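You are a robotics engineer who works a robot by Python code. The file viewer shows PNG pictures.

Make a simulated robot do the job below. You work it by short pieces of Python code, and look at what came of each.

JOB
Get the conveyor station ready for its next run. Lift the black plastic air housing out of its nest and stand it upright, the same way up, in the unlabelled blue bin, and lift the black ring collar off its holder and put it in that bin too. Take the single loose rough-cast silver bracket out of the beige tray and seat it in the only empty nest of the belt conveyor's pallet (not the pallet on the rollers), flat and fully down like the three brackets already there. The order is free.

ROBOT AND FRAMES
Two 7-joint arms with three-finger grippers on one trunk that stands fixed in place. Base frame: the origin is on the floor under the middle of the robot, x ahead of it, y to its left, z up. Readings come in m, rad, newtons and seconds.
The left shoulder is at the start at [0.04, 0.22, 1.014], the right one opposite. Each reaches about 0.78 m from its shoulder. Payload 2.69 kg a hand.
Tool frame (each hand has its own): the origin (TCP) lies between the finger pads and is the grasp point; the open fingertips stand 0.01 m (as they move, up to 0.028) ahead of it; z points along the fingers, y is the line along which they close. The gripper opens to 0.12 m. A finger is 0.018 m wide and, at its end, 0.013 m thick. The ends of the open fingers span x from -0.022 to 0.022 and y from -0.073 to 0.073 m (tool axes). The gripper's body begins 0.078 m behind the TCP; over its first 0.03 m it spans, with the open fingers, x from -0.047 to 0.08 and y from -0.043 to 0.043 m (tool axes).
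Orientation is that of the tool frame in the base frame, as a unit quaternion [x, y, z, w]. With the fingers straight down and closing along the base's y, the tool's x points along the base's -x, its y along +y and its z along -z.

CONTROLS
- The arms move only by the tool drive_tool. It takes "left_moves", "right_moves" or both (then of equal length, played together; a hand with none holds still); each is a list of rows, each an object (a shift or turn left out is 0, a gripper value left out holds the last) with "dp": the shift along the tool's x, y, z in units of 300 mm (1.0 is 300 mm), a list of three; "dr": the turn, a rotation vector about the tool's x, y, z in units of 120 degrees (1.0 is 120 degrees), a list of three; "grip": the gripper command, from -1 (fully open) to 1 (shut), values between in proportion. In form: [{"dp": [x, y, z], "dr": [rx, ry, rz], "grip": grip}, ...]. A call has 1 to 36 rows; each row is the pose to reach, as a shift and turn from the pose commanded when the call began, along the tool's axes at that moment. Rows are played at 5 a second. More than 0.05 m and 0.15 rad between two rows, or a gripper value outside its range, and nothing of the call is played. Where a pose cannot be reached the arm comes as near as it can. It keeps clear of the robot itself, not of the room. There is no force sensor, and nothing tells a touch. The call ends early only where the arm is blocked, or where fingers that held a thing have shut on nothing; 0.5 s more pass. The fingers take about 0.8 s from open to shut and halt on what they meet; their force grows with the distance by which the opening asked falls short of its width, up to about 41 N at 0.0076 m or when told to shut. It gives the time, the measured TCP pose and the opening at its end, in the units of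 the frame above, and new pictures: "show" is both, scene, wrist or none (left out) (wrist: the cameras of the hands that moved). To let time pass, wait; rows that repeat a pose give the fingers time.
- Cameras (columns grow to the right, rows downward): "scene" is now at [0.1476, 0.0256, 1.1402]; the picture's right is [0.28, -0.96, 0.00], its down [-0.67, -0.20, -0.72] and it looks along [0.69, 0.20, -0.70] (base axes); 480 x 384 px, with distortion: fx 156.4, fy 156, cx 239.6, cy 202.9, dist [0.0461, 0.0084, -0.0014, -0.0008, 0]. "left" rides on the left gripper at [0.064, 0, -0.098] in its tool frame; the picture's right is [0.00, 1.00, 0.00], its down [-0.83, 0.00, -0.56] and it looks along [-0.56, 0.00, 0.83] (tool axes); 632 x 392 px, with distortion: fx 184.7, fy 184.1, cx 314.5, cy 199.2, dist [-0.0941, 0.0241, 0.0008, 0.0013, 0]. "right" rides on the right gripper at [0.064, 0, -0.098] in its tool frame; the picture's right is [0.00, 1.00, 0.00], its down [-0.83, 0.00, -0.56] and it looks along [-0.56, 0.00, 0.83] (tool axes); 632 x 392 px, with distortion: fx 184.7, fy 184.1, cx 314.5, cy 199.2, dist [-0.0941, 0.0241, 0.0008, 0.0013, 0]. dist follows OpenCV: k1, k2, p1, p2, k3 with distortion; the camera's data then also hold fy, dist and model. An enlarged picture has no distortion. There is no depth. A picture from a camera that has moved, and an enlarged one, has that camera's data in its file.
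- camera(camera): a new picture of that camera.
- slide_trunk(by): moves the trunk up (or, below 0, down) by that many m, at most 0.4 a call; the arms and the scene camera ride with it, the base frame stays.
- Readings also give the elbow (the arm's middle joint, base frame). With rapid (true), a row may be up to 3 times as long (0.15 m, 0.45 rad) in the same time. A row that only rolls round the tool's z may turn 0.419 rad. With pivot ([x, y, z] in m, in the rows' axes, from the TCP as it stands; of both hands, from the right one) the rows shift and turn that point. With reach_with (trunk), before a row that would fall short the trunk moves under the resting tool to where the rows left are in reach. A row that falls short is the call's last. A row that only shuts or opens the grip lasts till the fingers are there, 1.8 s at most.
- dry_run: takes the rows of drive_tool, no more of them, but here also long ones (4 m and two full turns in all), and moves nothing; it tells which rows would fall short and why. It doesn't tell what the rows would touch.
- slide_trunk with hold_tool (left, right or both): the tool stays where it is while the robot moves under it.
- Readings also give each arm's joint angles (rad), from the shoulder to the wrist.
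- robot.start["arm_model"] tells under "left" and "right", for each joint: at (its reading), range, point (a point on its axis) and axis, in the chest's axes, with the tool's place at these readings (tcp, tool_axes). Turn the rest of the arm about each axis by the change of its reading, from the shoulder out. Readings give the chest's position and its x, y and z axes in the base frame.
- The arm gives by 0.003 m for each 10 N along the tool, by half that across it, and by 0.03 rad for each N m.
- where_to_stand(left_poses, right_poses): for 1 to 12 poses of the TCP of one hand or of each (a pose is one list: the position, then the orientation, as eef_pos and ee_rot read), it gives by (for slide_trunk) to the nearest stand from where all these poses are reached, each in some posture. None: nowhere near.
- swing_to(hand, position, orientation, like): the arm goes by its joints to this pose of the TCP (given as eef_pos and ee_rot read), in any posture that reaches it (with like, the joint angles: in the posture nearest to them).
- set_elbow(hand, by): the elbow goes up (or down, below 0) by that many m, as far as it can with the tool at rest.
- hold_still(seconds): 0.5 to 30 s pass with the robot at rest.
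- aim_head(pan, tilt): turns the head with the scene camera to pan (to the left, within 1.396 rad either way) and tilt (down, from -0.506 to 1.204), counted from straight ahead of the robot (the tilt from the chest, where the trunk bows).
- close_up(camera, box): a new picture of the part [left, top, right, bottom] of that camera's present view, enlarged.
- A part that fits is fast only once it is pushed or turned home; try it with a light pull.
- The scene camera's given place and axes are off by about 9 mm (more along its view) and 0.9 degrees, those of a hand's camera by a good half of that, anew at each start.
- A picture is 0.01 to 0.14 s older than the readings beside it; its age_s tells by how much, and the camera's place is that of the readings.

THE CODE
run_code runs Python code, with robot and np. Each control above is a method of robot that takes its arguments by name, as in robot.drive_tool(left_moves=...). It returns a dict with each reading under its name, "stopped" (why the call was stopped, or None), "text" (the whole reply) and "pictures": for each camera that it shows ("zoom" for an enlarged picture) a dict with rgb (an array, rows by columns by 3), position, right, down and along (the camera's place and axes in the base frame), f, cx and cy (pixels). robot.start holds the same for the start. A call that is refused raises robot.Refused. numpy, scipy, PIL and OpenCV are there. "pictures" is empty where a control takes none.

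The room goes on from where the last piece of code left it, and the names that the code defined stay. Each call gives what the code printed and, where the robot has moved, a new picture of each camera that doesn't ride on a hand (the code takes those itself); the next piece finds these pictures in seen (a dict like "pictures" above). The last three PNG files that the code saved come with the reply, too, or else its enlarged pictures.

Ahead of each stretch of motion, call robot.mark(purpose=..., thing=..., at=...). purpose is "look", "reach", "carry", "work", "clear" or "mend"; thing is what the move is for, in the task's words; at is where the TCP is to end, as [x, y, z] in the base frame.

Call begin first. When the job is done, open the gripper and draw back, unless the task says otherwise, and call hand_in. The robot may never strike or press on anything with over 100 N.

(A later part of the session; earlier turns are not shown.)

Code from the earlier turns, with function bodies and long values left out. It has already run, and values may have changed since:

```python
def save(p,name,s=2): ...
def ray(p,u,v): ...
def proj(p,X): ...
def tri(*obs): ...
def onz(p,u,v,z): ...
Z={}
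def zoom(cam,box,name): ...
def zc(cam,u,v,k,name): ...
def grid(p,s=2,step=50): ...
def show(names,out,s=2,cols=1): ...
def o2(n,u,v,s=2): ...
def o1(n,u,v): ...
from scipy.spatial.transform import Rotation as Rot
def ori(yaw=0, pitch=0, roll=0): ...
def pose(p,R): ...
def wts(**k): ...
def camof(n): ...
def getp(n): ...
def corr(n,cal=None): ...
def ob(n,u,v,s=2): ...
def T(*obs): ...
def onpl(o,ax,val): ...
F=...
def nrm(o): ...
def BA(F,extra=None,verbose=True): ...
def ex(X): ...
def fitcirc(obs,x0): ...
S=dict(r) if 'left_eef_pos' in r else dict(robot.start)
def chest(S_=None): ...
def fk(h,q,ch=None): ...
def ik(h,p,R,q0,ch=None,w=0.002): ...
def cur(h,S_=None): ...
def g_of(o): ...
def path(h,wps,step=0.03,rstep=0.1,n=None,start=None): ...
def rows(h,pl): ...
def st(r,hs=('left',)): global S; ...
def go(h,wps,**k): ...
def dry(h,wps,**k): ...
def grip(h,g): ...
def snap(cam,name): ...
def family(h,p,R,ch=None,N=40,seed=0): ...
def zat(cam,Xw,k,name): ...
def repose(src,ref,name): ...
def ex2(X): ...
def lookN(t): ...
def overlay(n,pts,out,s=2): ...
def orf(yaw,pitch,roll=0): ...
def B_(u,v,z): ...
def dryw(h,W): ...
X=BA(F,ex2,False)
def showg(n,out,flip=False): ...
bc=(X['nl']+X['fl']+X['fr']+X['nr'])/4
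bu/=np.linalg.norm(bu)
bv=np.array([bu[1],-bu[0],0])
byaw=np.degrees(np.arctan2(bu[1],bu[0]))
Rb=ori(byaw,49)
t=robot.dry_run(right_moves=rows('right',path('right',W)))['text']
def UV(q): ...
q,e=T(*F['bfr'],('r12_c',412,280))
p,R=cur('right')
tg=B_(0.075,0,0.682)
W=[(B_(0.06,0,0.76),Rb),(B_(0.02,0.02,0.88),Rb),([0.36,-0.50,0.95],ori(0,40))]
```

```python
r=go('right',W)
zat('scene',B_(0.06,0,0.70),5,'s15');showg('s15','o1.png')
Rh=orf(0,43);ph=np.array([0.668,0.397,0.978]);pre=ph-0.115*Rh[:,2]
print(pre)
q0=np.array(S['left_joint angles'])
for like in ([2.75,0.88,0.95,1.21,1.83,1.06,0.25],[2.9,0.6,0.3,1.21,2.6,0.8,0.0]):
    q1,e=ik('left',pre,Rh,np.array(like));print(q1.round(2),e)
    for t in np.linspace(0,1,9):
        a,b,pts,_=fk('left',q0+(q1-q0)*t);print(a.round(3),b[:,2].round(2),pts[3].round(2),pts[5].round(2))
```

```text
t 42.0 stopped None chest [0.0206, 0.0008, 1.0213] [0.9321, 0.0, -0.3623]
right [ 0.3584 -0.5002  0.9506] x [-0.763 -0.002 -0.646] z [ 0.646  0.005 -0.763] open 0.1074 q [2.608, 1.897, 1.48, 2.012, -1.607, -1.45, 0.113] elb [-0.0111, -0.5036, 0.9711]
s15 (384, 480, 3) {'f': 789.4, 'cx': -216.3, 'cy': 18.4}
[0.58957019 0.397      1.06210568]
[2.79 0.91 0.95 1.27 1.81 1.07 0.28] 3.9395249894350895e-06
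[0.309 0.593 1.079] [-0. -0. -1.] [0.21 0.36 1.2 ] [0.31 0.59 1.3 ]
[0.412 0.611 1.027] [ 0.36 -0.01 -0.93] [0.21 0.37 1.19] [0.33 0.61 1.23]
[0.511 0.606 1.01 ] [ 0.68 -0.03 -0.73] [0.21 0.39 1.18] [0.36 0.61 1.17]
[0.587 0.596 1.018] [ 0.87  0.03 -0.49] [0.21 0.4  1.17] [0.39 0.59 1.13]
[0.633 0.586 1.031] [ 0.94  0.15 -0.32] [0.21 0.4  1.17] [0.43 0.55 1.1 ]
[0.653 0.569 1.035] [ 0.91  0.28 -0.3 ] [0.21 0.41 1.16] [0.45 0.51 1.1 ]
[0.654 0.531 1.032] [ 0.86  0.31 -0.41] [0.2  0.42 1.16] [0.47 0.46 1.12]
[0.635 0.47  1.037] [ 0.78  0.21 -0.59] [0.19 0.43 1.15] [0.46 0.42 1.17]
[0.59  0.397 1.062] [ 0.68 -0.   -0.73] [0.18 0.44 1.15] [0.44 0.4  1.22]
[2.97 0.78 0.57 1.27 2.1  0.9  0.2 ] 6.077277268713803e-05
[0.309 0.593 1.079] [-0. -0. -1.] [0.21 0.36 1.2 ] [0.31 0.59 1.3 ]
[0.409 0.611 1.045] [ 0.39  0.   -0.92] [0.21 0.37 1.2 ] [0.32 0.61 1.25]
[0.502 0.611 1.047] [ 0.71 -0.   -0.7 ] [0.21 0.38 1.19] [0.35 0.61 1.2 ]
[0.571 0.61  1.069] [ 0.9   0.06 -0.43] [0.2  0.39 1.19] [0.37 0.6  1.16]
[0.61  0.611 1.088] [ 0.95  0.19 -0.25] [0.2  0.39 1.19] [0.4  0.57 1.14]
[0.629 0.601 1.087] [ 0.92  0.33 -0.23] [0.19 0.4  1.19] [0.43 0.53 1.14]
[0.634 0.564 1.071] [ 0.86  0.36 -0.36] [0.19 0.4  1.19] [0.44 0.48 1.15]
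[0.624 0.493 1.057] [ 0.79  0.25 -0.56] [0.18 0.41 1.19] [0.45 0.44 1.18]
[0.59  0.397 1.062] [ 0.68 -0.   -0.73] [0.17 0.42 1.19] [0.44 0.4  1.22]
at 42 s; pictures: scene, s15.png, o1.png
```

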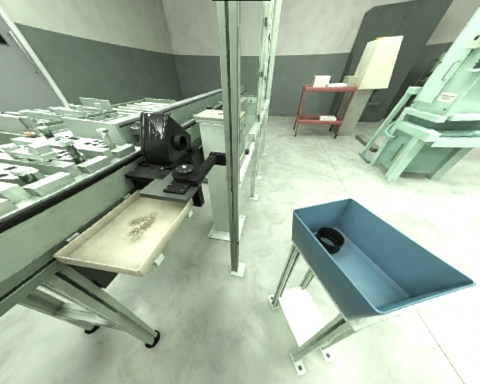

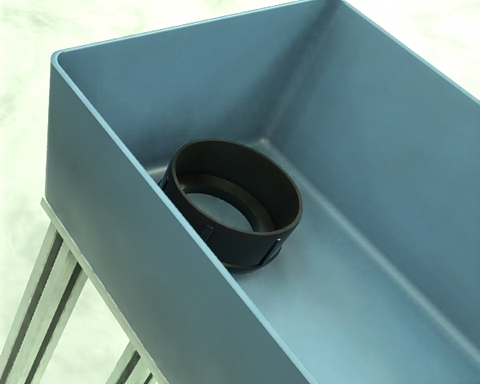

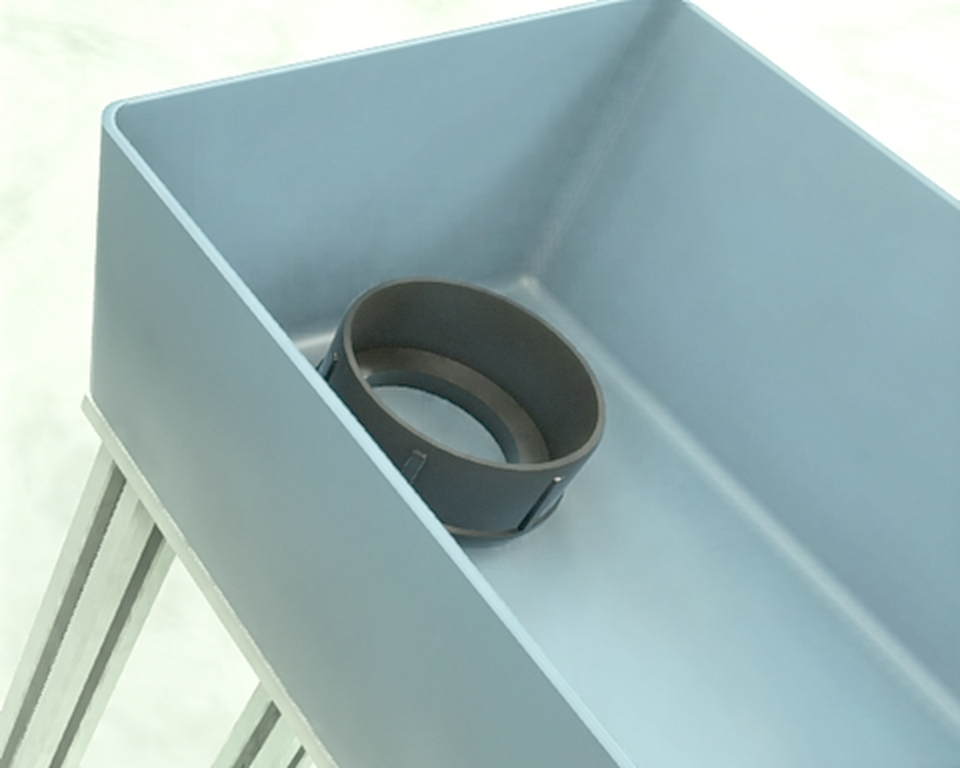

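```python
HP=np.array([[sx*.022,sy*.073,.01] for sx in(-1,1) for sy in(-1,1)]+[[sx*.028,sy*.083,-.045] for sx in(-1,1) for sy in(-1,1)]+[[.08,sy*.015,z] for sy in(-1,1) for z in(-.085,-.12)]+[[-.047,sy*.043,-.078] for sy in(-1,1)])
def simswing(p,R,like):
    q1,e=ik('left',np.array(p),R,np.array(like));out=[]
    for t in np.linspace(0,1,21):
        a,b,pts,_=fk('left',q0+(q1-q0)*t);Q=a+HP@b.T;out.append(Q[Q[:,2].argmin()])
    out=np.array(out);print(p,q1.round(2),round(e,4),'lowest',out[out[:,2].argmin()].round(3),'late',out[12:,2].min().round(3));return q1
for p,pt in [([0.55,0.397,1.11],43),([0.56,0.397,1.12],55),([0.57,0.397,1.11],60),([0.58,0.397,1.13],55),([0.585,0.397,1.10],55)]:
    for like in ([2.9,0.8,0.7,1.3,2.0,0.9,0.2],[2.9,0.4,0.0,1.3,2.8,0.7,0.0]):
        simswing(p,orf(0,pt),like)
c2,e=fitcirc([('s15',342,335),('s15',605,412),('s15',425,278),('s15',520,470),('r14_c',464,420),('r14_c',790,420),('r14_c',627,430)],[.55,-.22,.69,.042]);print(c2,e)
a,d=ray(*ob('r14_c',627,429));print('rim z',(a+d*0.07)[2]);a,d=ray(*ob('r14_c',627,174));print('bot z',a+d*(0.0795/np.hypot(*d[:2])))
```

```text
[0.55, 0.397, 1.11] [2.97 0.93 0.9  1.33 1.86 1.19 0.28] 0.0 lowest [0.504 0.631 0.967] late 1.0
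[0.55, 0.397, 1.11] [2.97 0.93 0.9  1.33 1.86 1.19 0.28] 0.0001 lowest [0.504 0.631 0.967] late 1.0
[0.56, 0.397, 1.12] [2.97 1.06 0.95 1.5  1.65 1.02 0.41] 0.0 lowest [0.513 0.605 0.925] late 0.954
[0.56, 0.397, 1.12] [2.97 1.06 0.95 1.5  1.65 1.02 0.41] 0.0001 lowest [0.513 0.605 0.925] late 0.954
[0.57, 0.397, 1.11] [2.97 1.1  0.9  1.58 1.55 0.89 0.49] 0.0 lowest [0.525 0.582 0.904] late 0.928
[0.57, 0.397, 1.11] [2.97 1.1  0.9  1.58 1.55 0.89 0.49] 0.0001 lowest [0.525 0.582 0.904] late 0.928
[0.58, 0.397, 1.13] [2.97 0.96 0.88 1.38 1.76 0.96 0.35] 0.0 lowest [0.49  0.618 0.953] late 0.99
[0.58, 0.397, 1.13] [2.97 0.96 0.88 1.38 1.76 0.96 0.35] 0.0001 lowest [0.49  0.618 0.953] late 0.99
[0.585, 0.397, 1.1] [2.97 0.98 0.8  1.45 1.73 0.87 0.39] 0.0 lowest [0.51  0.607 0.939] late 0.963
[0.585, 0.397, 1.1] [2.97 0.98 0.8  1.44 1.73 0.87 0.39] 0.0001 lowest [0.51  0.607 0.939] late 0.963
[ 0.5447 -0.2231  0.6946  0.0458] [-0.0025 -0.0058 -0.0008 -0.0083  0.0086  0.0053  0.0034]
rim z 0.6956545299200545
bot z [ 0.52323605 -0.2318231   0.63664751]
at 42 s; pictures: none, as the robot has not moved
```

```python
for p,pt in [([0.62,0.397,1.10],43),([0.62,0.397,1.12],48),([0.63,0.397,1.12],52),([0.62,0.397,1.14],52),([0.60,0.397,1.13],45),([0.64,0.397,1.10],50)]:
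    for like in ([2.9,0.7,0.6,0.9,2.2,0.9,0.1],[2.9,0.5,0.3,0.9,2.6,0.8,0.0]):
        simswing(p,orf(0,pt),like)
```

```text
[0.62, 0.397, 1.1] [2.84 0.64 0.64 0.92 2.26 1.02 0.03] 0.0 lowest [0.444 0.593 1.009] late 1.063
[0.62, 0.397, 1.1] [ 2.91  0.52  0.32  0.92  2.6   0.93 -0.1 ] 0.0 lowest [0.392 0.597 1.026] late 1.072
[0.62, 0.397, 1.12] [2.9  0.67 0.63 1.   2.22 0.94 0.06] 0.0 lowest [0.437 0.592 1.007] late 1.079
[0.62, 0.397, 1.12] [ 2.97  0.56  0.34  1.    2.54  0.84 -0.06] 0.0 lowest [0.387 0.595 1.024] late 1.09
[0.63, 0.397, 1.12] [2.9  0.69 0.62 1.05 2.19 0.83 0.09] 0.0 lowest [0.43  0.588 1.002] late 1.07
[0.63, 0.397, 1.12] [ 2.97  0.59  0.36  1.05  2.49  0.74 -0.03] 0.0 lowest [0.432 0.589 1.02 ] late 1.088
[0.62, 0.397, 1.14] [2.94 0.69 0.63 1.03 2.2  0.89 0.08] 0.0 lowest [0.433 0.59  1.007] late 1.086
[0.62, 0.397, 1.14] [2.97 0.65 0.52 1.03 2.31 0.85 0.04] 0.0001 lowest [0.433 0.591 1.014] late 1.1
[0.6, 0.397, 1.13] [2.94 0.67 0.62 1.   2.23 1.03 0.06] 0.0 lowest [0.439 0.596 1.012] late 1.088
[0.6, 0.397, 1.13] [2.97 0.64 0.54 1.   2.31 1.   0.03] 0.0001 lowest [0.438 0.596 1.017] late 1.092
[0.64, 0.397, 1.1] [2.83 0.67 0.63 1.   2.21 0.84 0.07] 0.0 lowest [0.434 0.588 1.001] late 1.061
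[0.64, 0.397, 1.1] [ 2.91  0.55  0.32  1.    2.58  0.74 -0.08] 0.0 lowest [0.386 0.591 1.022] late 1.071
at 42 s; pictures: none, as the robot has not moved
```

```python
pre=[0.615,0.397,1.105];q1=simswing(pre,Rh,[2.9,0.5,0.3,0.9,2.6,0.9,-0.1])
robot.mark(purpose='reach',thing='black plastic air housing',at=ph.tolist())
ps=pose(pre,Rh)
r=robot.swing_to(hand='left',position=ps[:3],orientation=ps[3:],like=q1.tolist());st(r)
zc('left',316,170,1.4,'l16');zat('scene',[0.62,0.39,1.03],2.5,'s16');showg('l16','o1.png');show(['s16'],'o2.png')
```

```text
[0.615, 0.397, 1.105] [ 2.93  0.52  0.31  0.94  2.61  0.93 -0.1 ] 0.0 lowest [0.392 0.597 1.027] late 1.076
t 46.0 stopped None chest [0.0205, 0.0008, 1.0216] [0.9323, 0.0, -0.3616]
left [0.6143 0.3976 1.1043] x [0.729 0.006 0.684] z [ 0.684  0.    -0.729] open 0.1198 q [2.916, 0.576, 0.421, 0.949, 2.475, 0.958, -0.044] elb [0.2021, 0.3685, 1.2073]
l16 (389, 632, 3) {'f': 234.0, 'cx': 315.7, 'cy': 234.6}
s16 (384, 480, 3) {'f': 412.6, 'cx': 466.7, 'cy': 420.9}
at 46 s; pictures: scene, s16.png, o1.png, o2.png
```

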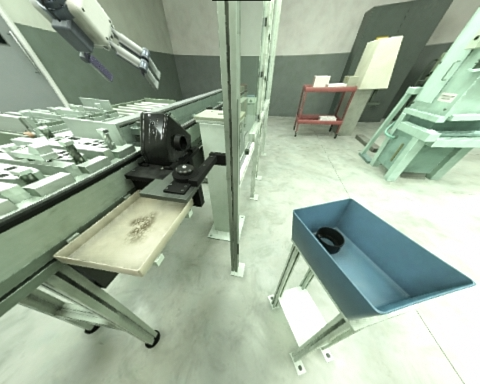

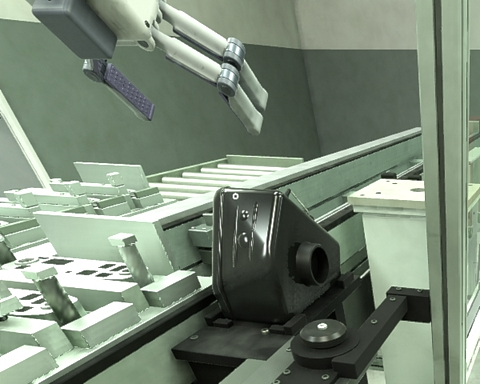

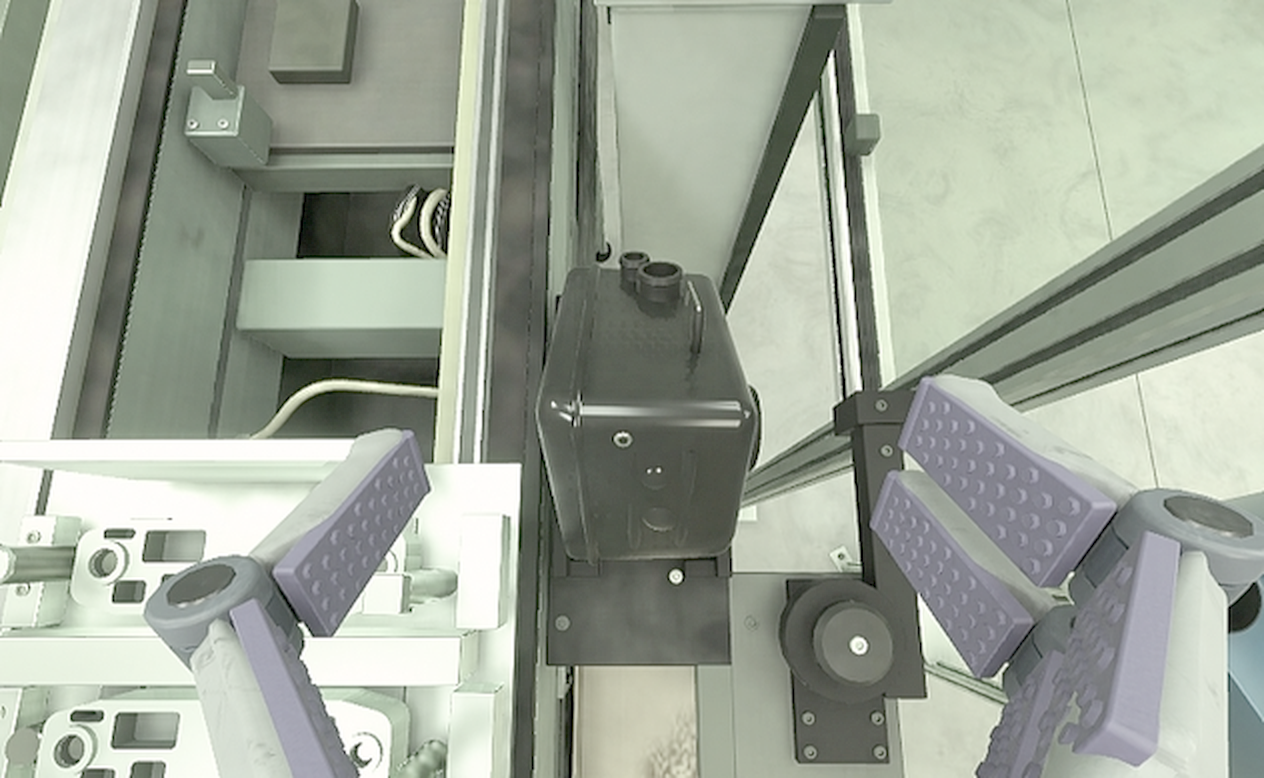

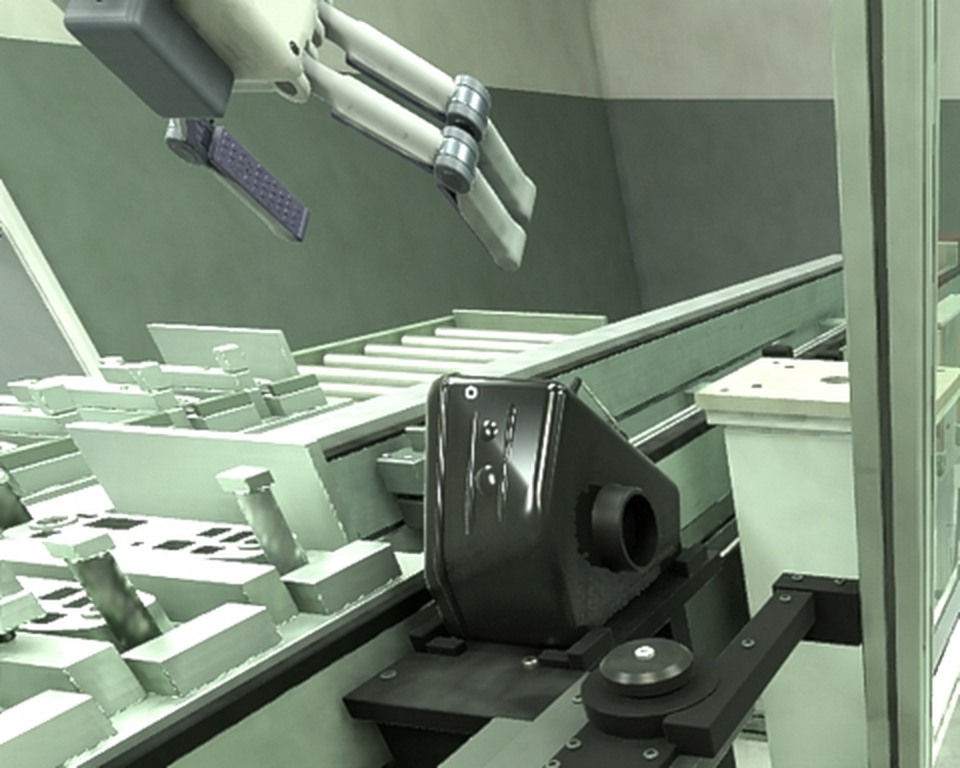

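```python
for k,uv in dict(wash=(622,438),scr=(675,576),scrH=(562,623),scrB=(809,718),scrA=(878,718),scrD=(810,751),scrC=(880,752),scrE=(887,450),scrF=(880,405)).items():F[k]+=[('l16',*uv)]
F['bfr']+=[('r12_c',412,280)]
X=BA(F,ex2,False)
for k in['wash','scr','scrH','nl','fl','fr','nr','bnr','bfr','tabc']:print(k,X[k].round(4),T(*F[k])[1])
bc=(X['nl']+X['fl']+X['fr']+X['nr'])/4;bu=X['fl']-X['nl']+X['fr']-X['nr'];bu[2]=0;bu/=np.linalg.norm(bu);bv=np.array([bu[1],-bu[0],0]);byaw=np.degrees(np.arctan2(bu[1],bu[0]));print(bc,byaw)
print('top',onpl(('l16',537,412),2,1.012),onpl(('l16',756,412),2,1.012))
print('far',onpl(('l16',567,275),2,.922),onpl(('l16',716,283),2,.922),onpl(('l16',600,268),2,.922),onpl(('l16',695,272),2,.922))
print('near',onpl(('l16',566,550),2,.912),onpl(('l16',732,548),2,.912),onpl(('l16',650,560),2,.912),onpl(('l16',650,560),2,.95))
print('nozzles',[(onpl(('l16',660,262),2,z),onpl(('l16',634,252),2,z)) for z in(.95,.97)],T(('l16',682,271),('s12_h',590,228),('r9_h',392,512)),'spout',onpl(('l16',761,420),2,.955))
zat('left',[0.69,0.397,0.96],3.2,'l16_h');showg('l16_h','o1.png')
ph=np.array([0.669,0.397,0.98]);Rh=orf(0,43);Rhb=orf(byaw-90,43)
WH=[(ph-0.06*Rh[:,2],Rh),(ph,Rh),(ph+[-0.003,0,0.05],Rh),([0.60,0.37,1.06],orf(-5,43)),([0.51,0.22,1.05],orf(-25,43)),([0.48,0.0,1.0],orf(-48,43)),(B_(-0.04,-0.012,0.92),Rhb),(B_(-0.04,-0.012,0.76),Rhb)]
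dryw('left',WH)
q=np.array(S['left_joint angles'])
for i,(p,R,g) in enumerate(path('left',WH,n=40)):
    q,e=ik('left',p,R,q)
    if i%3==0: print(i+1,p.round(3),q.round(2),round(e,4),fk('left',q)[2][3].round(3))
```

```text
scene [ 0.      0.0156  0.0057  0.0045  0.0057 -0.006 ] [0.001  0.0011 0.0005 0.0019 0.0017 0.0006]
left [-0.005  -0.0044  0.0058 -0.002  -0.0089  0.0006] [0.0003 0.0004 0.0006 0.0008 0.0008 0.0007]
right [ 0.0022 -0.002   0.006  -0.005  -0.0005  0.0043] [0.0005 0.001  0.0004 0.0017 0.0012 0.001 ]
wash [0.6444 0.4081 1.0147] [0.0007, 0.0004, 0.0002, 0.0009, 0.0004]
scr [0.5762 0.3737 0.8731] [0.0006, 0.0002, 0.0003, 0.0004]
scrH [0.5437 0.4541 0.8705] [0.0005, 0.0003, 0.0008]
nl [ 0.3038 -0.2227  0.7774] [0.0005, 0.0005, 0.0007]
fl [ 0.5615 -0.0837  0.7776] [0.0008, 0.0011, 0.0006]
fr [ 0.6678 -0.2849  0.7775] [0.0012, 0.0003, 0.0011]
nr [ 0.4108 -0.4227  0.7774] [0.0023, 0.0023]
bnr [ 0.4211 -0.3954  0.6529] [0.001, 0.0009, 0.0006]
bfr [ 0.6402 -0.2778  0.6531] [0.003, 0.0024, 0.0016, 0.0002]
tabc [ 0.3084 -0.236   0.6395] [0.0004, 0.0005, 0.0005]
[ 0.48597688 -0.25351487  0.77748777] 28.266274312076806
top [0.6573 0.4469 1.012 ] [0.6571 0.3481 1.012 ]
far [0.7804 0.4491 0.922 ] [0.774  0.3475 0.922 ] [0.7855 0.4266 0.922 ] [0.7822 0.3616 0.922 ]
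near [0.5949 0.4471 0.912 ] [0.5962 0.3407 0.912 ] [0.5886 0.3933 0.912 ] [0.5898 0.3944 0.95  ]
nozzles [(array([0.7715, 0.3871, 0.95  ]), array([0.7784, 0.4032, 0.95  ])), (array([0.7585, 0.3882, 0.97  ]), array([0.7648, 0.4031, 0.97  ]))] (array([0.7552, 0.3746, 0.9668]), [0.0008, 0.001, 0.0011]) spout [0.6689 0.3303 0.955 ]
l16_h (389, 632, 3) {'f': 558.1, 'cx': 299.9, 'cy': 305.4}
every row is in reach
1 [0.615 0.397 1.093] [ 2.92  0.59  0.4   1.    2.46  0.91 -0.02] 0.0 [0.199 0.373 1.207]
4 [0.632 0.397 1.016] [2.83 0.62 0.36 1.13 2.42 0.71 0.02] 0.0 [0.212 0.382 1.187]
7 [0.667 0.397 1.015] [ 2.65  0.55  0.48  0.84  2.49  0.8  -0.08] 0.0 [0.25  0.362 1.16 ]
10 [0.604 0.372 1.06 ] [2.97 0.66 0.42 1.22 2.37 0.81 0.01] 0.0 [0.184 0.39  1.204]
13 [0.548 0.31  1.057] [2.97 0.93 0.81 1.57 1.95 0.97 0.25] 0.0 [0.155 0.442 1.168]
16 [0.511 0.226 1.051] [2.96 0.92 0.91 1.79 1.93 0.95 0.33] 0.0 [0.155 0.44  1.17 ]
19 [0.497 0.144 1.037] [2.9  0.8  0.97 1.87 1.95 0.84 0.38] 0.0 [0.177 0.414 1.185]
22 [0.487 0.058 1.016] [2.81 0.63 1.03 1.87 1.95 0.72 0.41] 0.0 [0.211 0.373 1.196]
25 [ 0.476 -0.028  0.993] [2.72 0.42 1.08 1.81 1.94 0.63 0.45] 0.0 [0.244 0.316 1.2  ]
28 [ 0.462 -0.135  0.974] [2.66 0.11 1.12 1.63 1.92 0.57 0.55] 0.0 [0.267 0.227 1.198]
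31 [ 0.449 -0.229  0.95 ] [ 2.55 -0.17  1.18  1.36  1.94  0.59  0.5 ] 0.0 [0.277 0.147 1.167]
34 [ 0.445 -0.262  0.914] [ 2.44 -0.27  1.17  1.24  1.93  0.56  0.43] 0.0 [0.285 0.118 1.136]
37 [ 0.445 -0.262  0.835] [ 2.36 -0.34  0.98  1.27  1.8   0.37  0.59] 0.0 [0.289 0.101 1.108]
40 [ 0.445 -0.262  0.76 ] [ 2.19 -0.4   0.87  1.21  1.53  0.28  0.81] 0.0 [0.295 0.087 1.062]
at 46 s; pictures: scene, l16_h.png, o1.png
```

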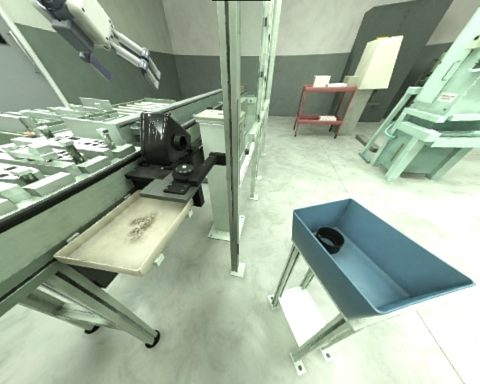

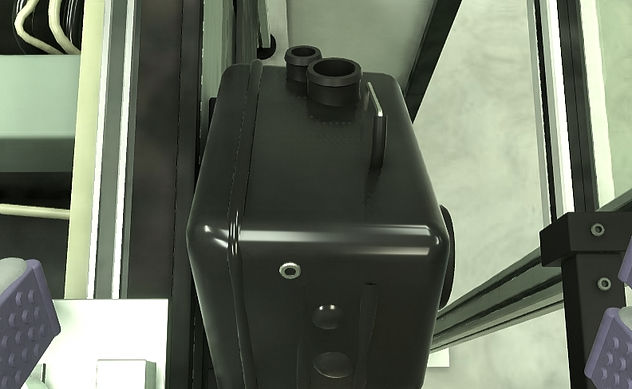

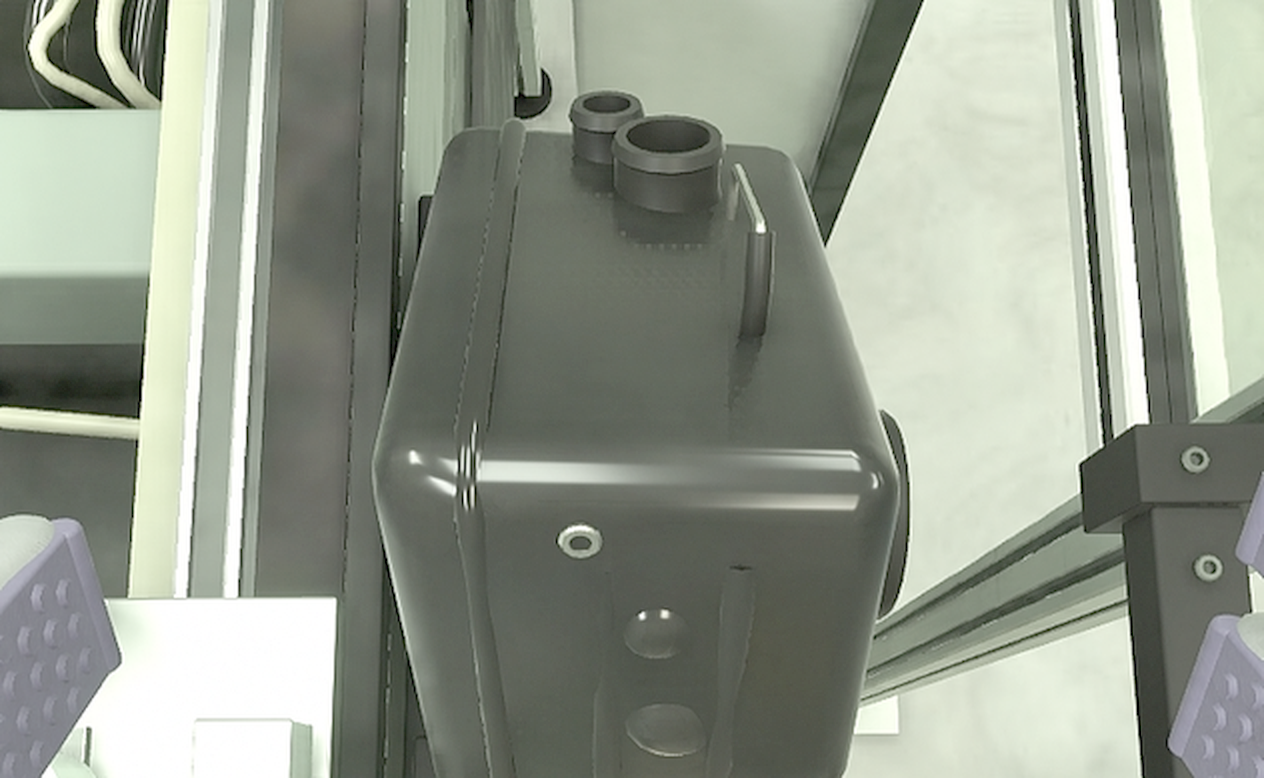

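```python
zat('left',[0.59,0.397,0.92],4,'l16_n')
print('bead far',onpl(('l16_h',512,118),2,.924),'spout top',onpl(('s12_h',575,322),1,0.335),onpl(('r9_h',545,443),1,0.34))
ph=np.array([0.660,0.3975,0.989])
robot.mark(purpose='reach',thing='black plastic air housing',at=ph.tolist())
r=go('left',[(ph-0.06*Rh[:,2]+[0.012,0,0.008],Rh),(ph,Rh,None,1.3)],step=0.022)
zc('left',316,170,1.2,'l17')
if np.linalg.norm(cur('left')[0]-ph)<0.006:
    r=grip('left',1);S18=dict(S);zc('left',316,170,1.2,'l18')
    if 0.09<S['left_opening']<0.105:
        p,R=cur('left')
        robot.mark(purpose='carry',thing='black plastic air housing',at=B_(-0.04,-0.026,0.767).tolist())
        r=go('left',[(p+[0,0,0.03],R),(p+[-0.01,-0.003,0.06],R)],step=0.015)
zc('left',316,170,1.2,'l19');zat('scene',[0.65,0.39,1.0],3,'s19')
showg('l18' if 'l18' in Z else 'l17','o1.png');showg('l19','o2.png');showg('s19','o3.png')
```

```text
l16_n (389, 632, 3) {'f': 707.4, 'cx': 296.7, 'cy': 56.2}
bead far [0.788 0.43  0.924] spout top [0.6664 0.335  0.9595] [0.6633 0.34   0.9588]
t 48.1 stopped None chest [0.0207, 0.0008, 1.0209] [0.9317, 0.0, -0.3633]
left [0.6607 0.398  0.9907] x [ 0.734 -0.008  0.68 ] z [ 0.68   0.003 -0.734] open 0.1198 q [2.651, 0.634, 0.548, 0.976, 2.311, 0.747, 0.017] elb [0.2417, 0.3823, 1.154]
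l17 (389, 632, 3) {'f': 202.4, 'cx': 316.2, 'cy': 231.1}
t 49.6 stopped None chest [0.0207, 0.0007, 1.0209] [0.9316, 0.0, -0.3634]
left [0.6609 0.3975 0.9909] x [ 0.732 -0.008  0.681] z [ 0.681  0.003 -0.732] open 0.1003 q [2.653, 0.634, 0.546, 0.977, 2.307, 0.744, 0.021] elb [0.2417, 0.3823, 1.154]
l18 (389, 632, 3) {'f': 202.4, 'cx': 316.2, 'cy': 231.1}
t 51.6 stopped None chest [0.0211, 0.001, 1.0208] [0.9315, -0.0001, -0.3637]
left [0.6514 0.3936 1.0499] x [ 0.735 -0.008  0.678] z [ 0.678  0.003 -0.735] open 0.1003 q [2.717, 0.599, 0.592, 0.88, 2.325, 0.908, -0.01] elb [0.2344, 0.3714, 1.1704]
l19 (389, 632, 3) {'f': 202.4, 'cx': 316.2, 'cy': 231.1}
s19 (384, 480, 3) {'f': 488.4, 'cx': 484.4, 'cy': 438.8}
at 52 s; pictures: scene, o1.png, o2.png, o3.png
```

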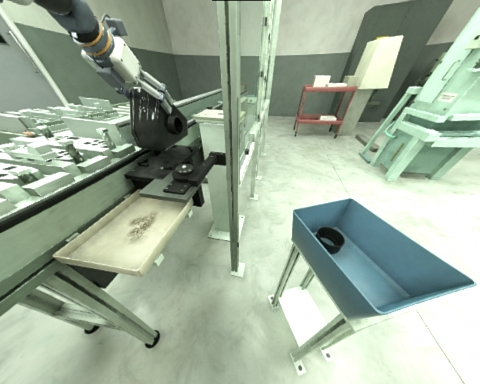

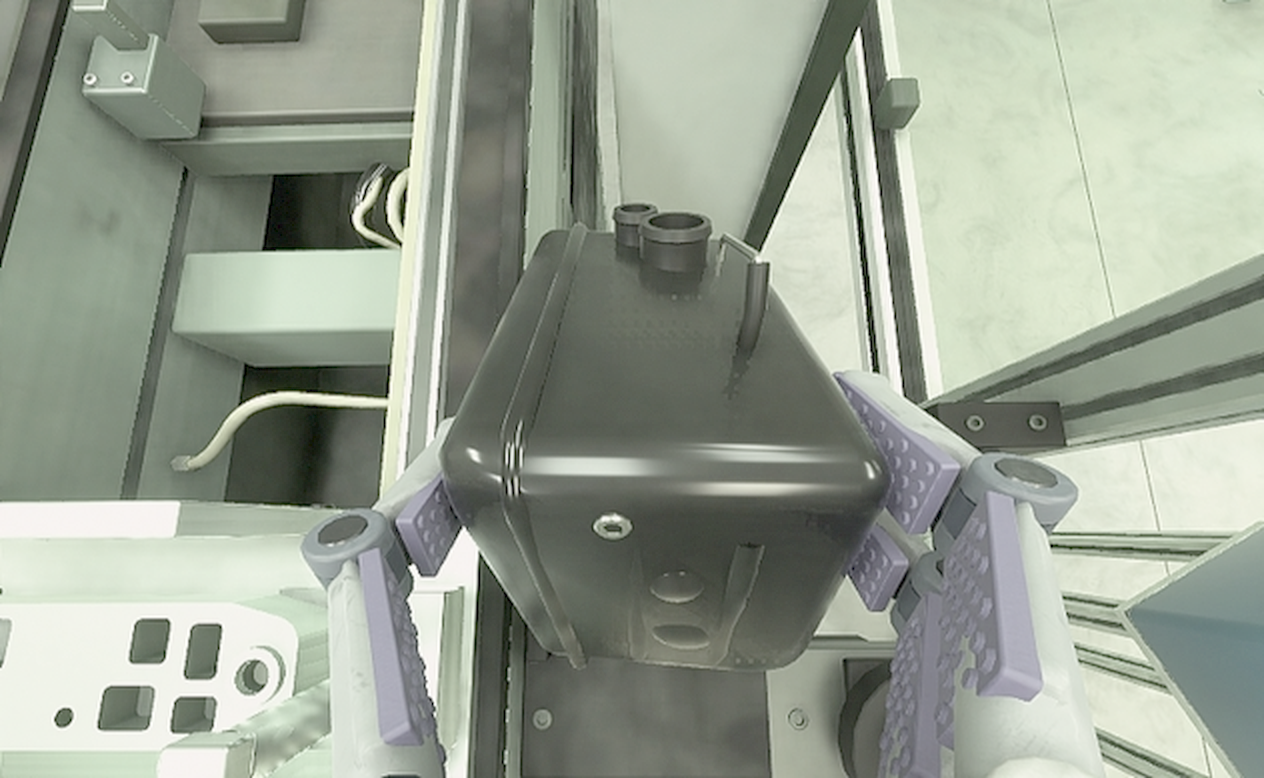

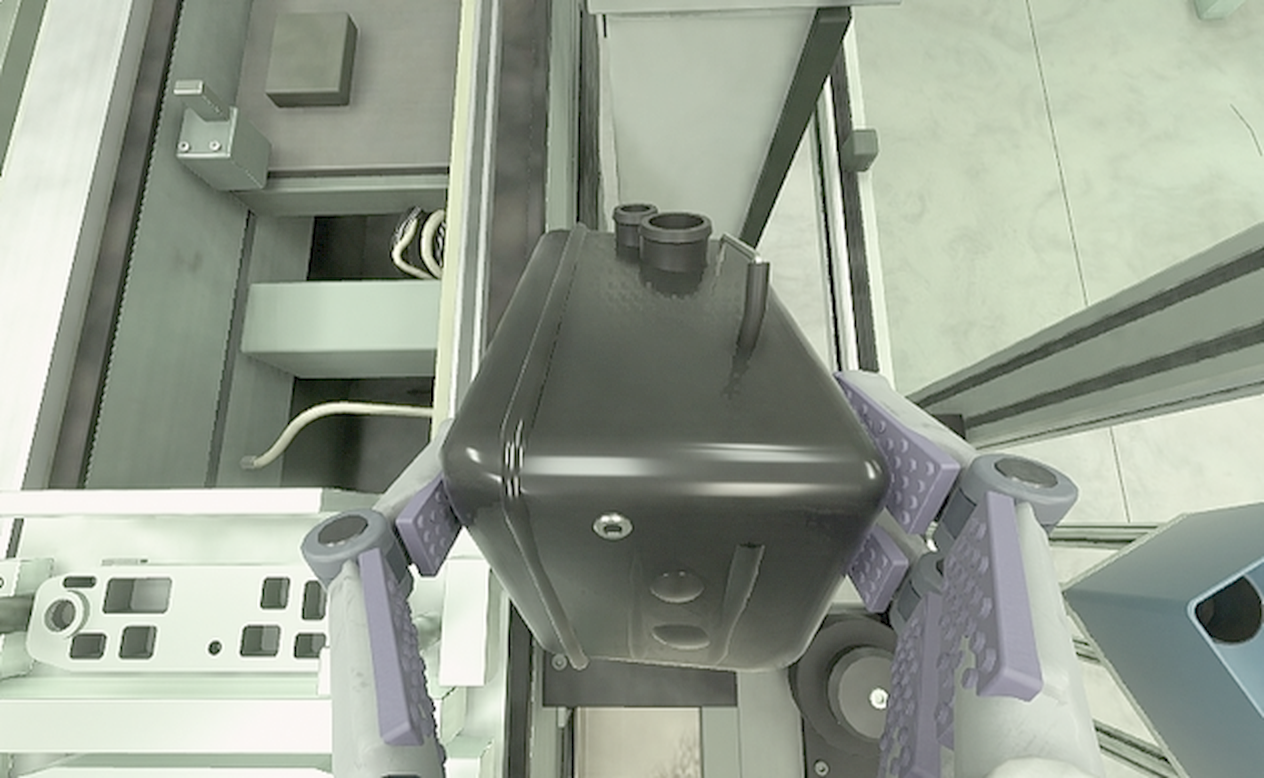

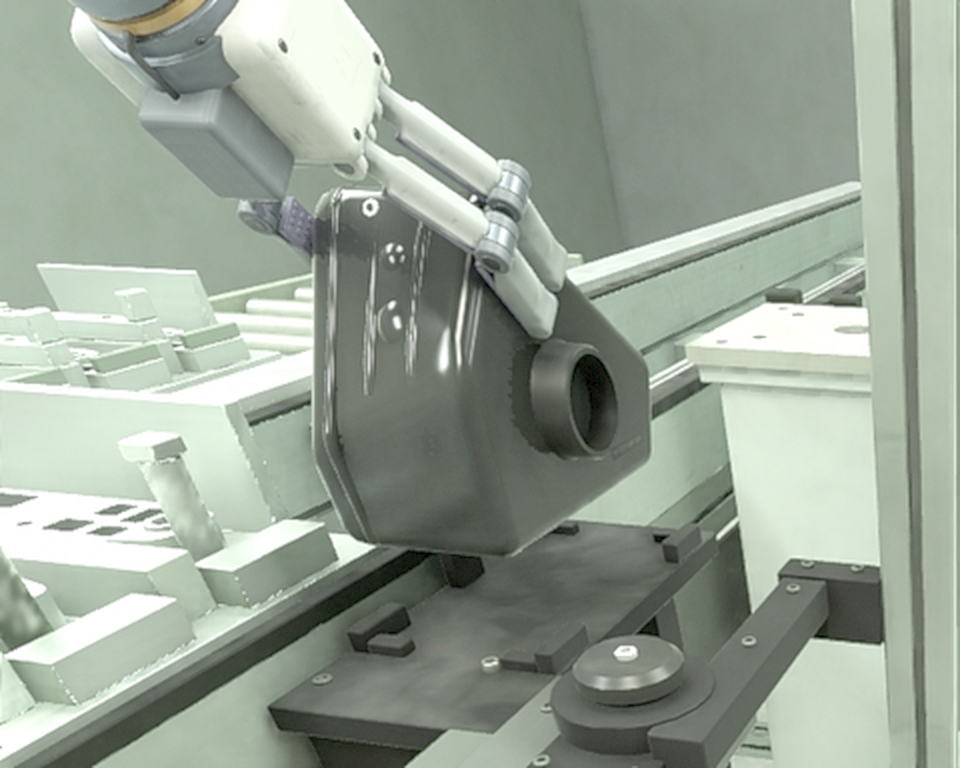

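```python
p18,R18=cur('left',S18)
Rz=lambda a:Rot.from_euler('z',a,degrees=True).as_matrix()
print('near bead',onpl(('l18',579,668),2,.912),onpl(('l18',760,668),2,.95),onpl(('l18',760,668),2,.912),'far bead',T(('l18',581,224),('l16_h',512,118)),'wash',onpl(('l18',613,526),2,1.0147),onpl(('l17',613,526),2,1.0147))
Rhb=Rz(byaw-90)@R18
W=[([0.57,0.365,1.075],Rz(-6)@R18),([0.485,0.23,1.065],Rz(-25)@R18),([0.465,0.0,1.01],Rz(-48)@R18),(B_(-0.038,-0.045,0.945),Rhb),(B_(-0.04,-0.026,0.91),Rhb)]
t=robot.dry_run(left_moves=rows('left',path('left',W)))['text'];print(t)
if 'every row' in t:
    r=go('left',W);S20=dict(S)
    zc('left',316,190,1.2,'l20');zat('scene',B_(-0.04,0,0.8),2,'s20');zat('right',B_(-0.04,0,0.8),1.7,'r20')
    showg('l20','o1.png');showg('s20','o2.png');showg('r20','o3.png')
```

```text
near bead [0.5831 0.4281 0.912 ] [0.5954 0.3594 0.95  ] [0.5832 0.3491 0.912 ] far bead (array([0.7816, 0.4279, 0.9346]), [0.0011, 0.0011]) wash [0.6443 0.4062 1.0147] [0.645  0.4068 1.0147]
every row is in reach
t 57.8 stopped None chest [0.023, -0.001, 1.0221] [0.9331, 0.0, -0.3596]
left [ 0.4365 -0.2487  0.9122] x [ 0.337 -0.647  0.684] z [ 0.325 -0.602 -0.729] open 0.1003 q [2.288, -0.164, 1.37, 1.354, 1.585, 0.726, 0.562] elb [0.3074, 0.148, 1.1056]
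l20 (389, 632, 3) {'f': 202.5, 'cx': 316.1, 'cy': 206.8}
s20 (384, 480, 3) {'f': 320.2, 'cx': 19.3, 'cy': 110.5}
r20 (389, 632, 3) {'f': 284.1, 'cx': 106.9, 'cy': 338.4}
at 58 s; pictures: scene, o1.png, o2.png, o3.png
```

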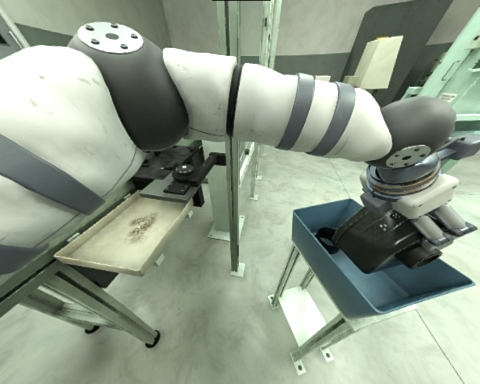

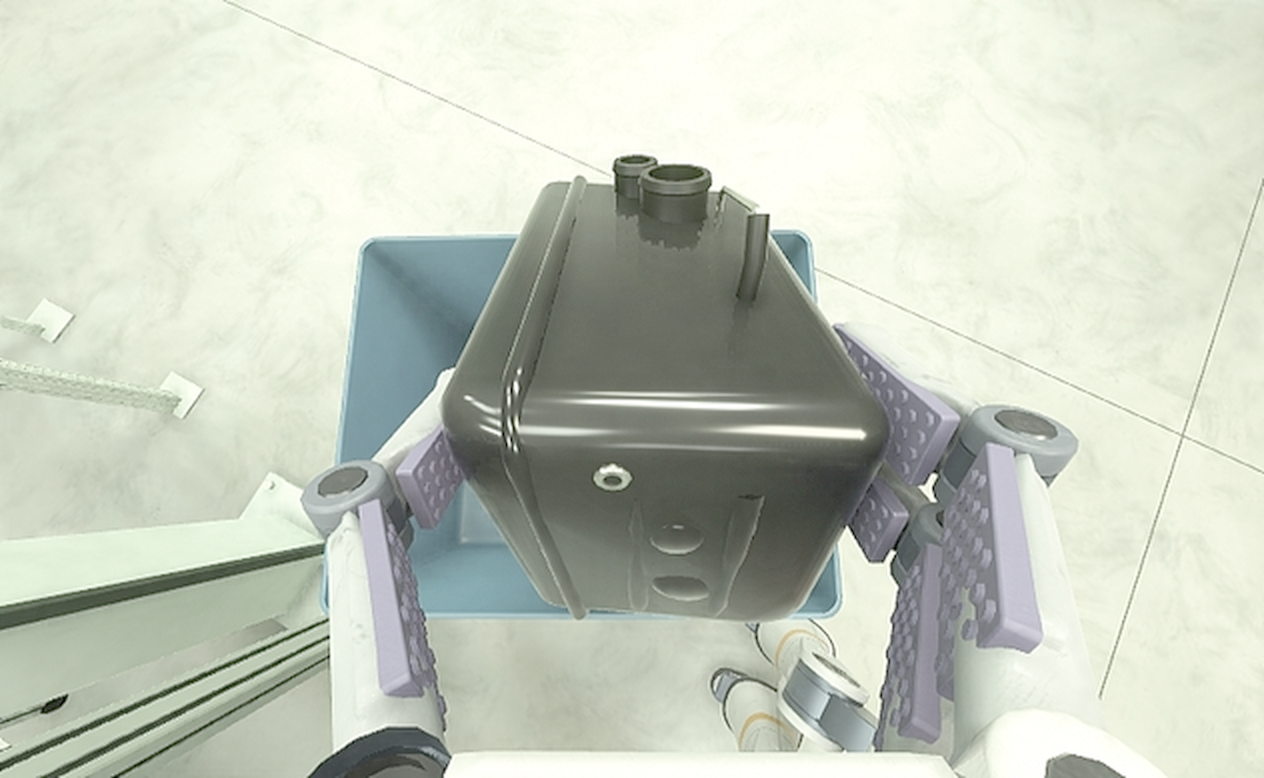

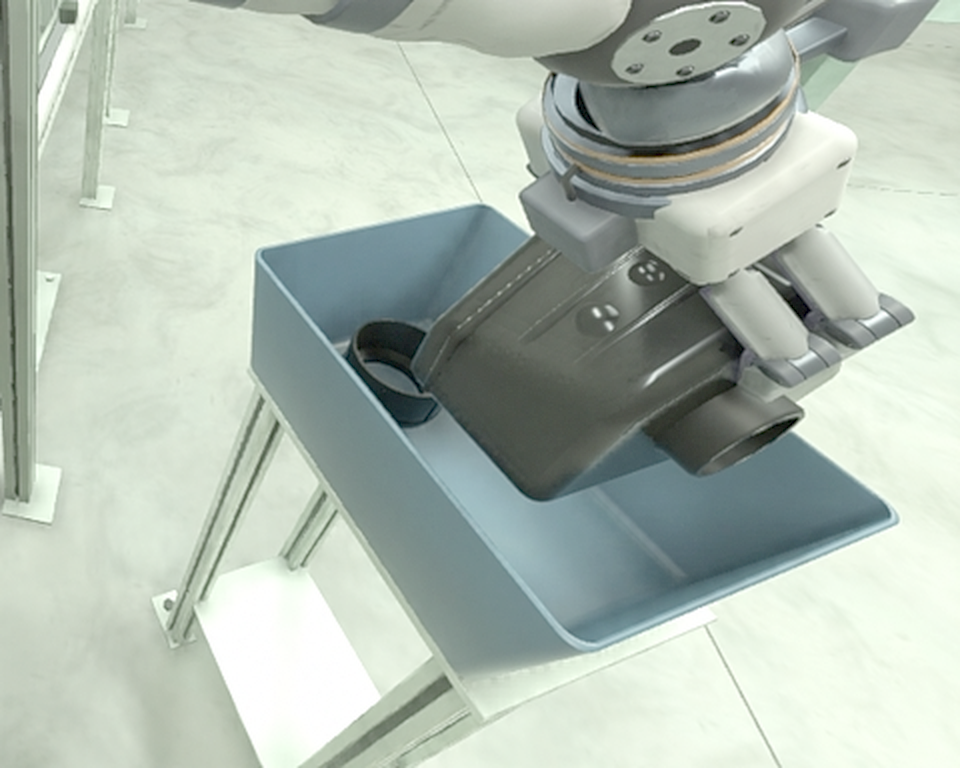

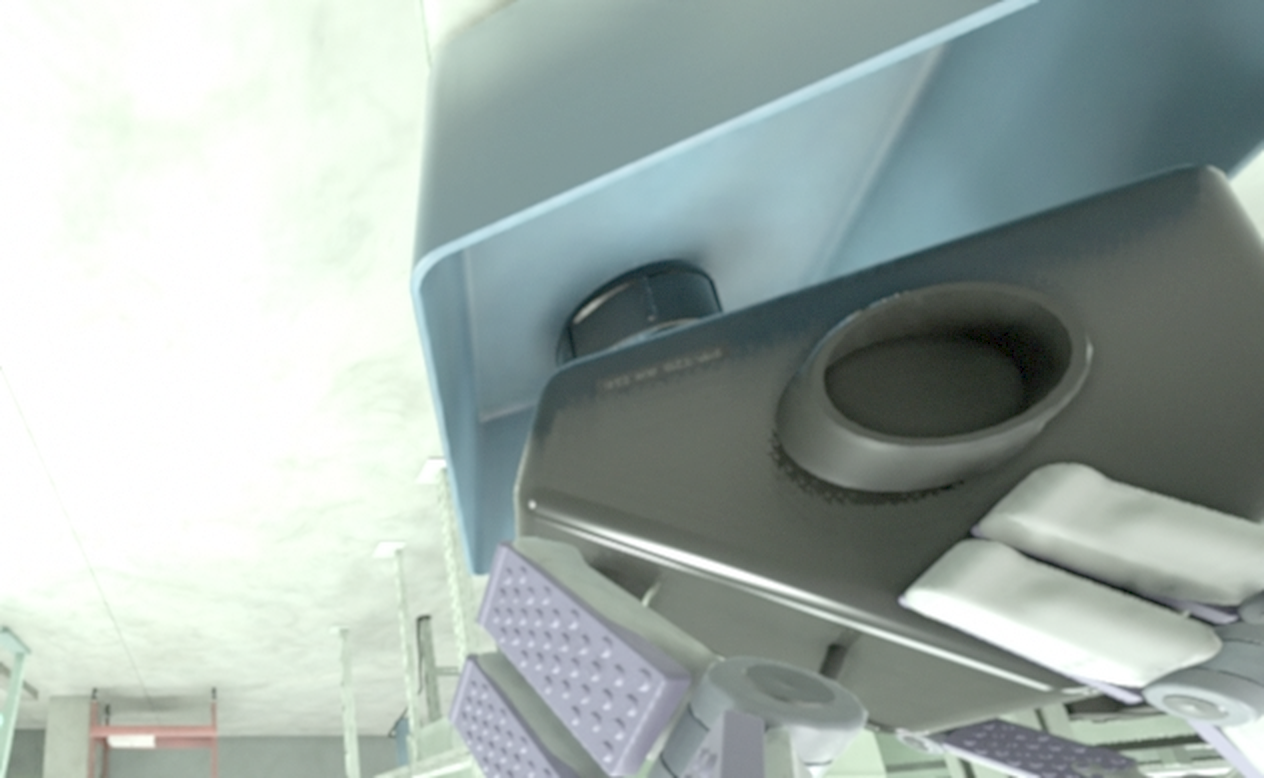

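```python
p20,R20=cur('left');print('tcp',UV(p20))
for u,v in [(400,238),(790,232),(500,614),(820,614),(366,243),(808,236),(837,611),(326,606)]:print('L',UV(onpl(('l20',u,v),2,0.7775)))
print('floor L',UV(onpl(('l20',462,542),2,0.653)))
print('nr',[UV(T(('l20',808,236),('s20',895,520),('r20',420,268))[0])],T(('l20',808,236),('s20',895,520),('r20',420,268))[1])
print('nl',UV(T(('l20',837,611),('s20',583,648))[0]),'fr',UV(T(('l20',366,243),('s20',483,204))[0]))
kn=T(('s12_h',218,505),('l18',579,668));print('knee bead',kn)
def now(q): return UV(p20+R20@R18.T@(np.array(q)-p18))
print('near',now(kn[0]),now([0.589,0.36,0.93]),'far',now([0.7816,0.4279,0.9346]),now([0.786,0.428,0.924]),'bottom',now([0.6,0.4,0.866]),now([0.76,0.4,0.866]),'spout',now([0.665,0.324,0.93]),'side',now([0.68,0.447,0.93]))
def onu(o,u):
    a,d=ray(*ob(*o));return UV(a+d*((bc-a)@bu+u)/(d@bu))
us=now([0.68,0.349,0.93])[0]
print('right cam',[onu(('r20',u,v),us) for u,v in [(516,505),(556,372),(1210,167)]])
print('collar',UV(onpl(('s15',590,450),2,.697)),UV(onpl(('s15',473,374),2,.697)))
```

```text
tcp [-0.0413 -0.0277  0.9122]
L [0.122  0.1186 0.7775]
L [-0.1373  0.1173  0.7775]
L [ 0.0442 -0.1177  0.7775]
L [-0.1371 -0.1183  0.7775]
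L [0.1447 0.1154 0.7775]
L [-0.1488  0.1141  0.7775]
L [-0.1468 -0.1168  0.7775]
L [ 0.1456 -0.1129  0.7775]
floor L [ 0.1221 -0.0954  0.653 ]
nr [array([-0.1474,  0.1115,  0.7792])] [0.0014, 0.0021, 0.0013]
nl [-0.1459 -0.1163  0.7793] fr [0.1464 0.1161 0.7768]
knee bead (array([0.5844, 0.4282, 0.9188]), [0.0014, 0.0014])
near [-0.0104 -0.1037  0.8397] [-0.0786 -0.0994  0.851 ] far [-0.0113  0.0934  0.8564] [-0.0113  0.0978  0.8458] bottom [-0.0387 -0.088   0.787 ] [-0.0392  0.072   0.7877] spout [-0.1148 -0.0236  0.8514] side [ 0.0081 -0.0081  0.8514]
right cam [array([-0.0899,  0.0906,  0.8527]), array([-0.0899,  0.0689,  0.7977]), array([-0.0899, -0.0902,  0.7992])]
collar [0.0303 0.0148 0.697 ] [ 6.70e-02 -2.00e-04  6.97e-01]
at 58 s; pictures: none, as the robot has not moved
```

```python
W=[(B_(-0.04,-0.0237,0.87),Rhb),(B_(-0.04,-0.0237,0.788),Rhb)]
dryw('left',W+[(B_(-0.04,-0.0237,0.765),Rhb)])
t=robot.dry_run(left_moves=rows('left',path('left',W,step=0.016)))['text'];print(t)
if 'every row' in t:
    r=go('left',W,step=0.016)
    p20,R20=cur('left');print('tcp',UV(p20),'near',now(kn[0]),'far',now([0.784,0.428,0.928]),'bottom',now([0.6,0.4,0.866]),now([0.76,0.4,0.866]))
    zc('left',316,190,1.2,'l21');zat('scene',B_(-0.04,0,0.8),2,'s21');zat('right',B_(-0.04,0,0.76),1.7,'r21')
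    showg('l21','o1.png');showg('s21','o2.png');showg('r21','o3.png')
```

```text
every row is in reach
every row is in reach
t 60.3 stopped None chest [0.0231, -0.0011, 1.022] [0.9331, 0.0001, -0.3597]
left [ 0.4394 -0.252   0.7859] x [ 0.339 -0.648  0.682] z [ 0.326 -0.598 -0.732] open 0.1003 q [2.079, -0.232, 1.162, 1.316, 1.292, 0.543, 0.759] elb [0.3135, 0.1266, 1.0437]
tcp [-0.0403 -0.0234  0.7859] near [-0.0096 -0.0998  0.7138] far [-0.0098  0.0998  0.7231] bottom [-0.0377 -0.0842  0.661 ] [-0.0377  0.0758  0.6611]
l21 (389, 632, 3) {'f': 202.5, 'cx': 316.1, 'cy': 206.8}
s21 (384, 480, 3) {'f': 320.2, 'cx': 19.3, 'cy': 110.5}
r21 (389, 632, 3) {'f': 283.9, 'cx': 107.0, 'cy': 338.7}
at 60 s; pictures: scene, o1.png, o2.png, o3.png
```

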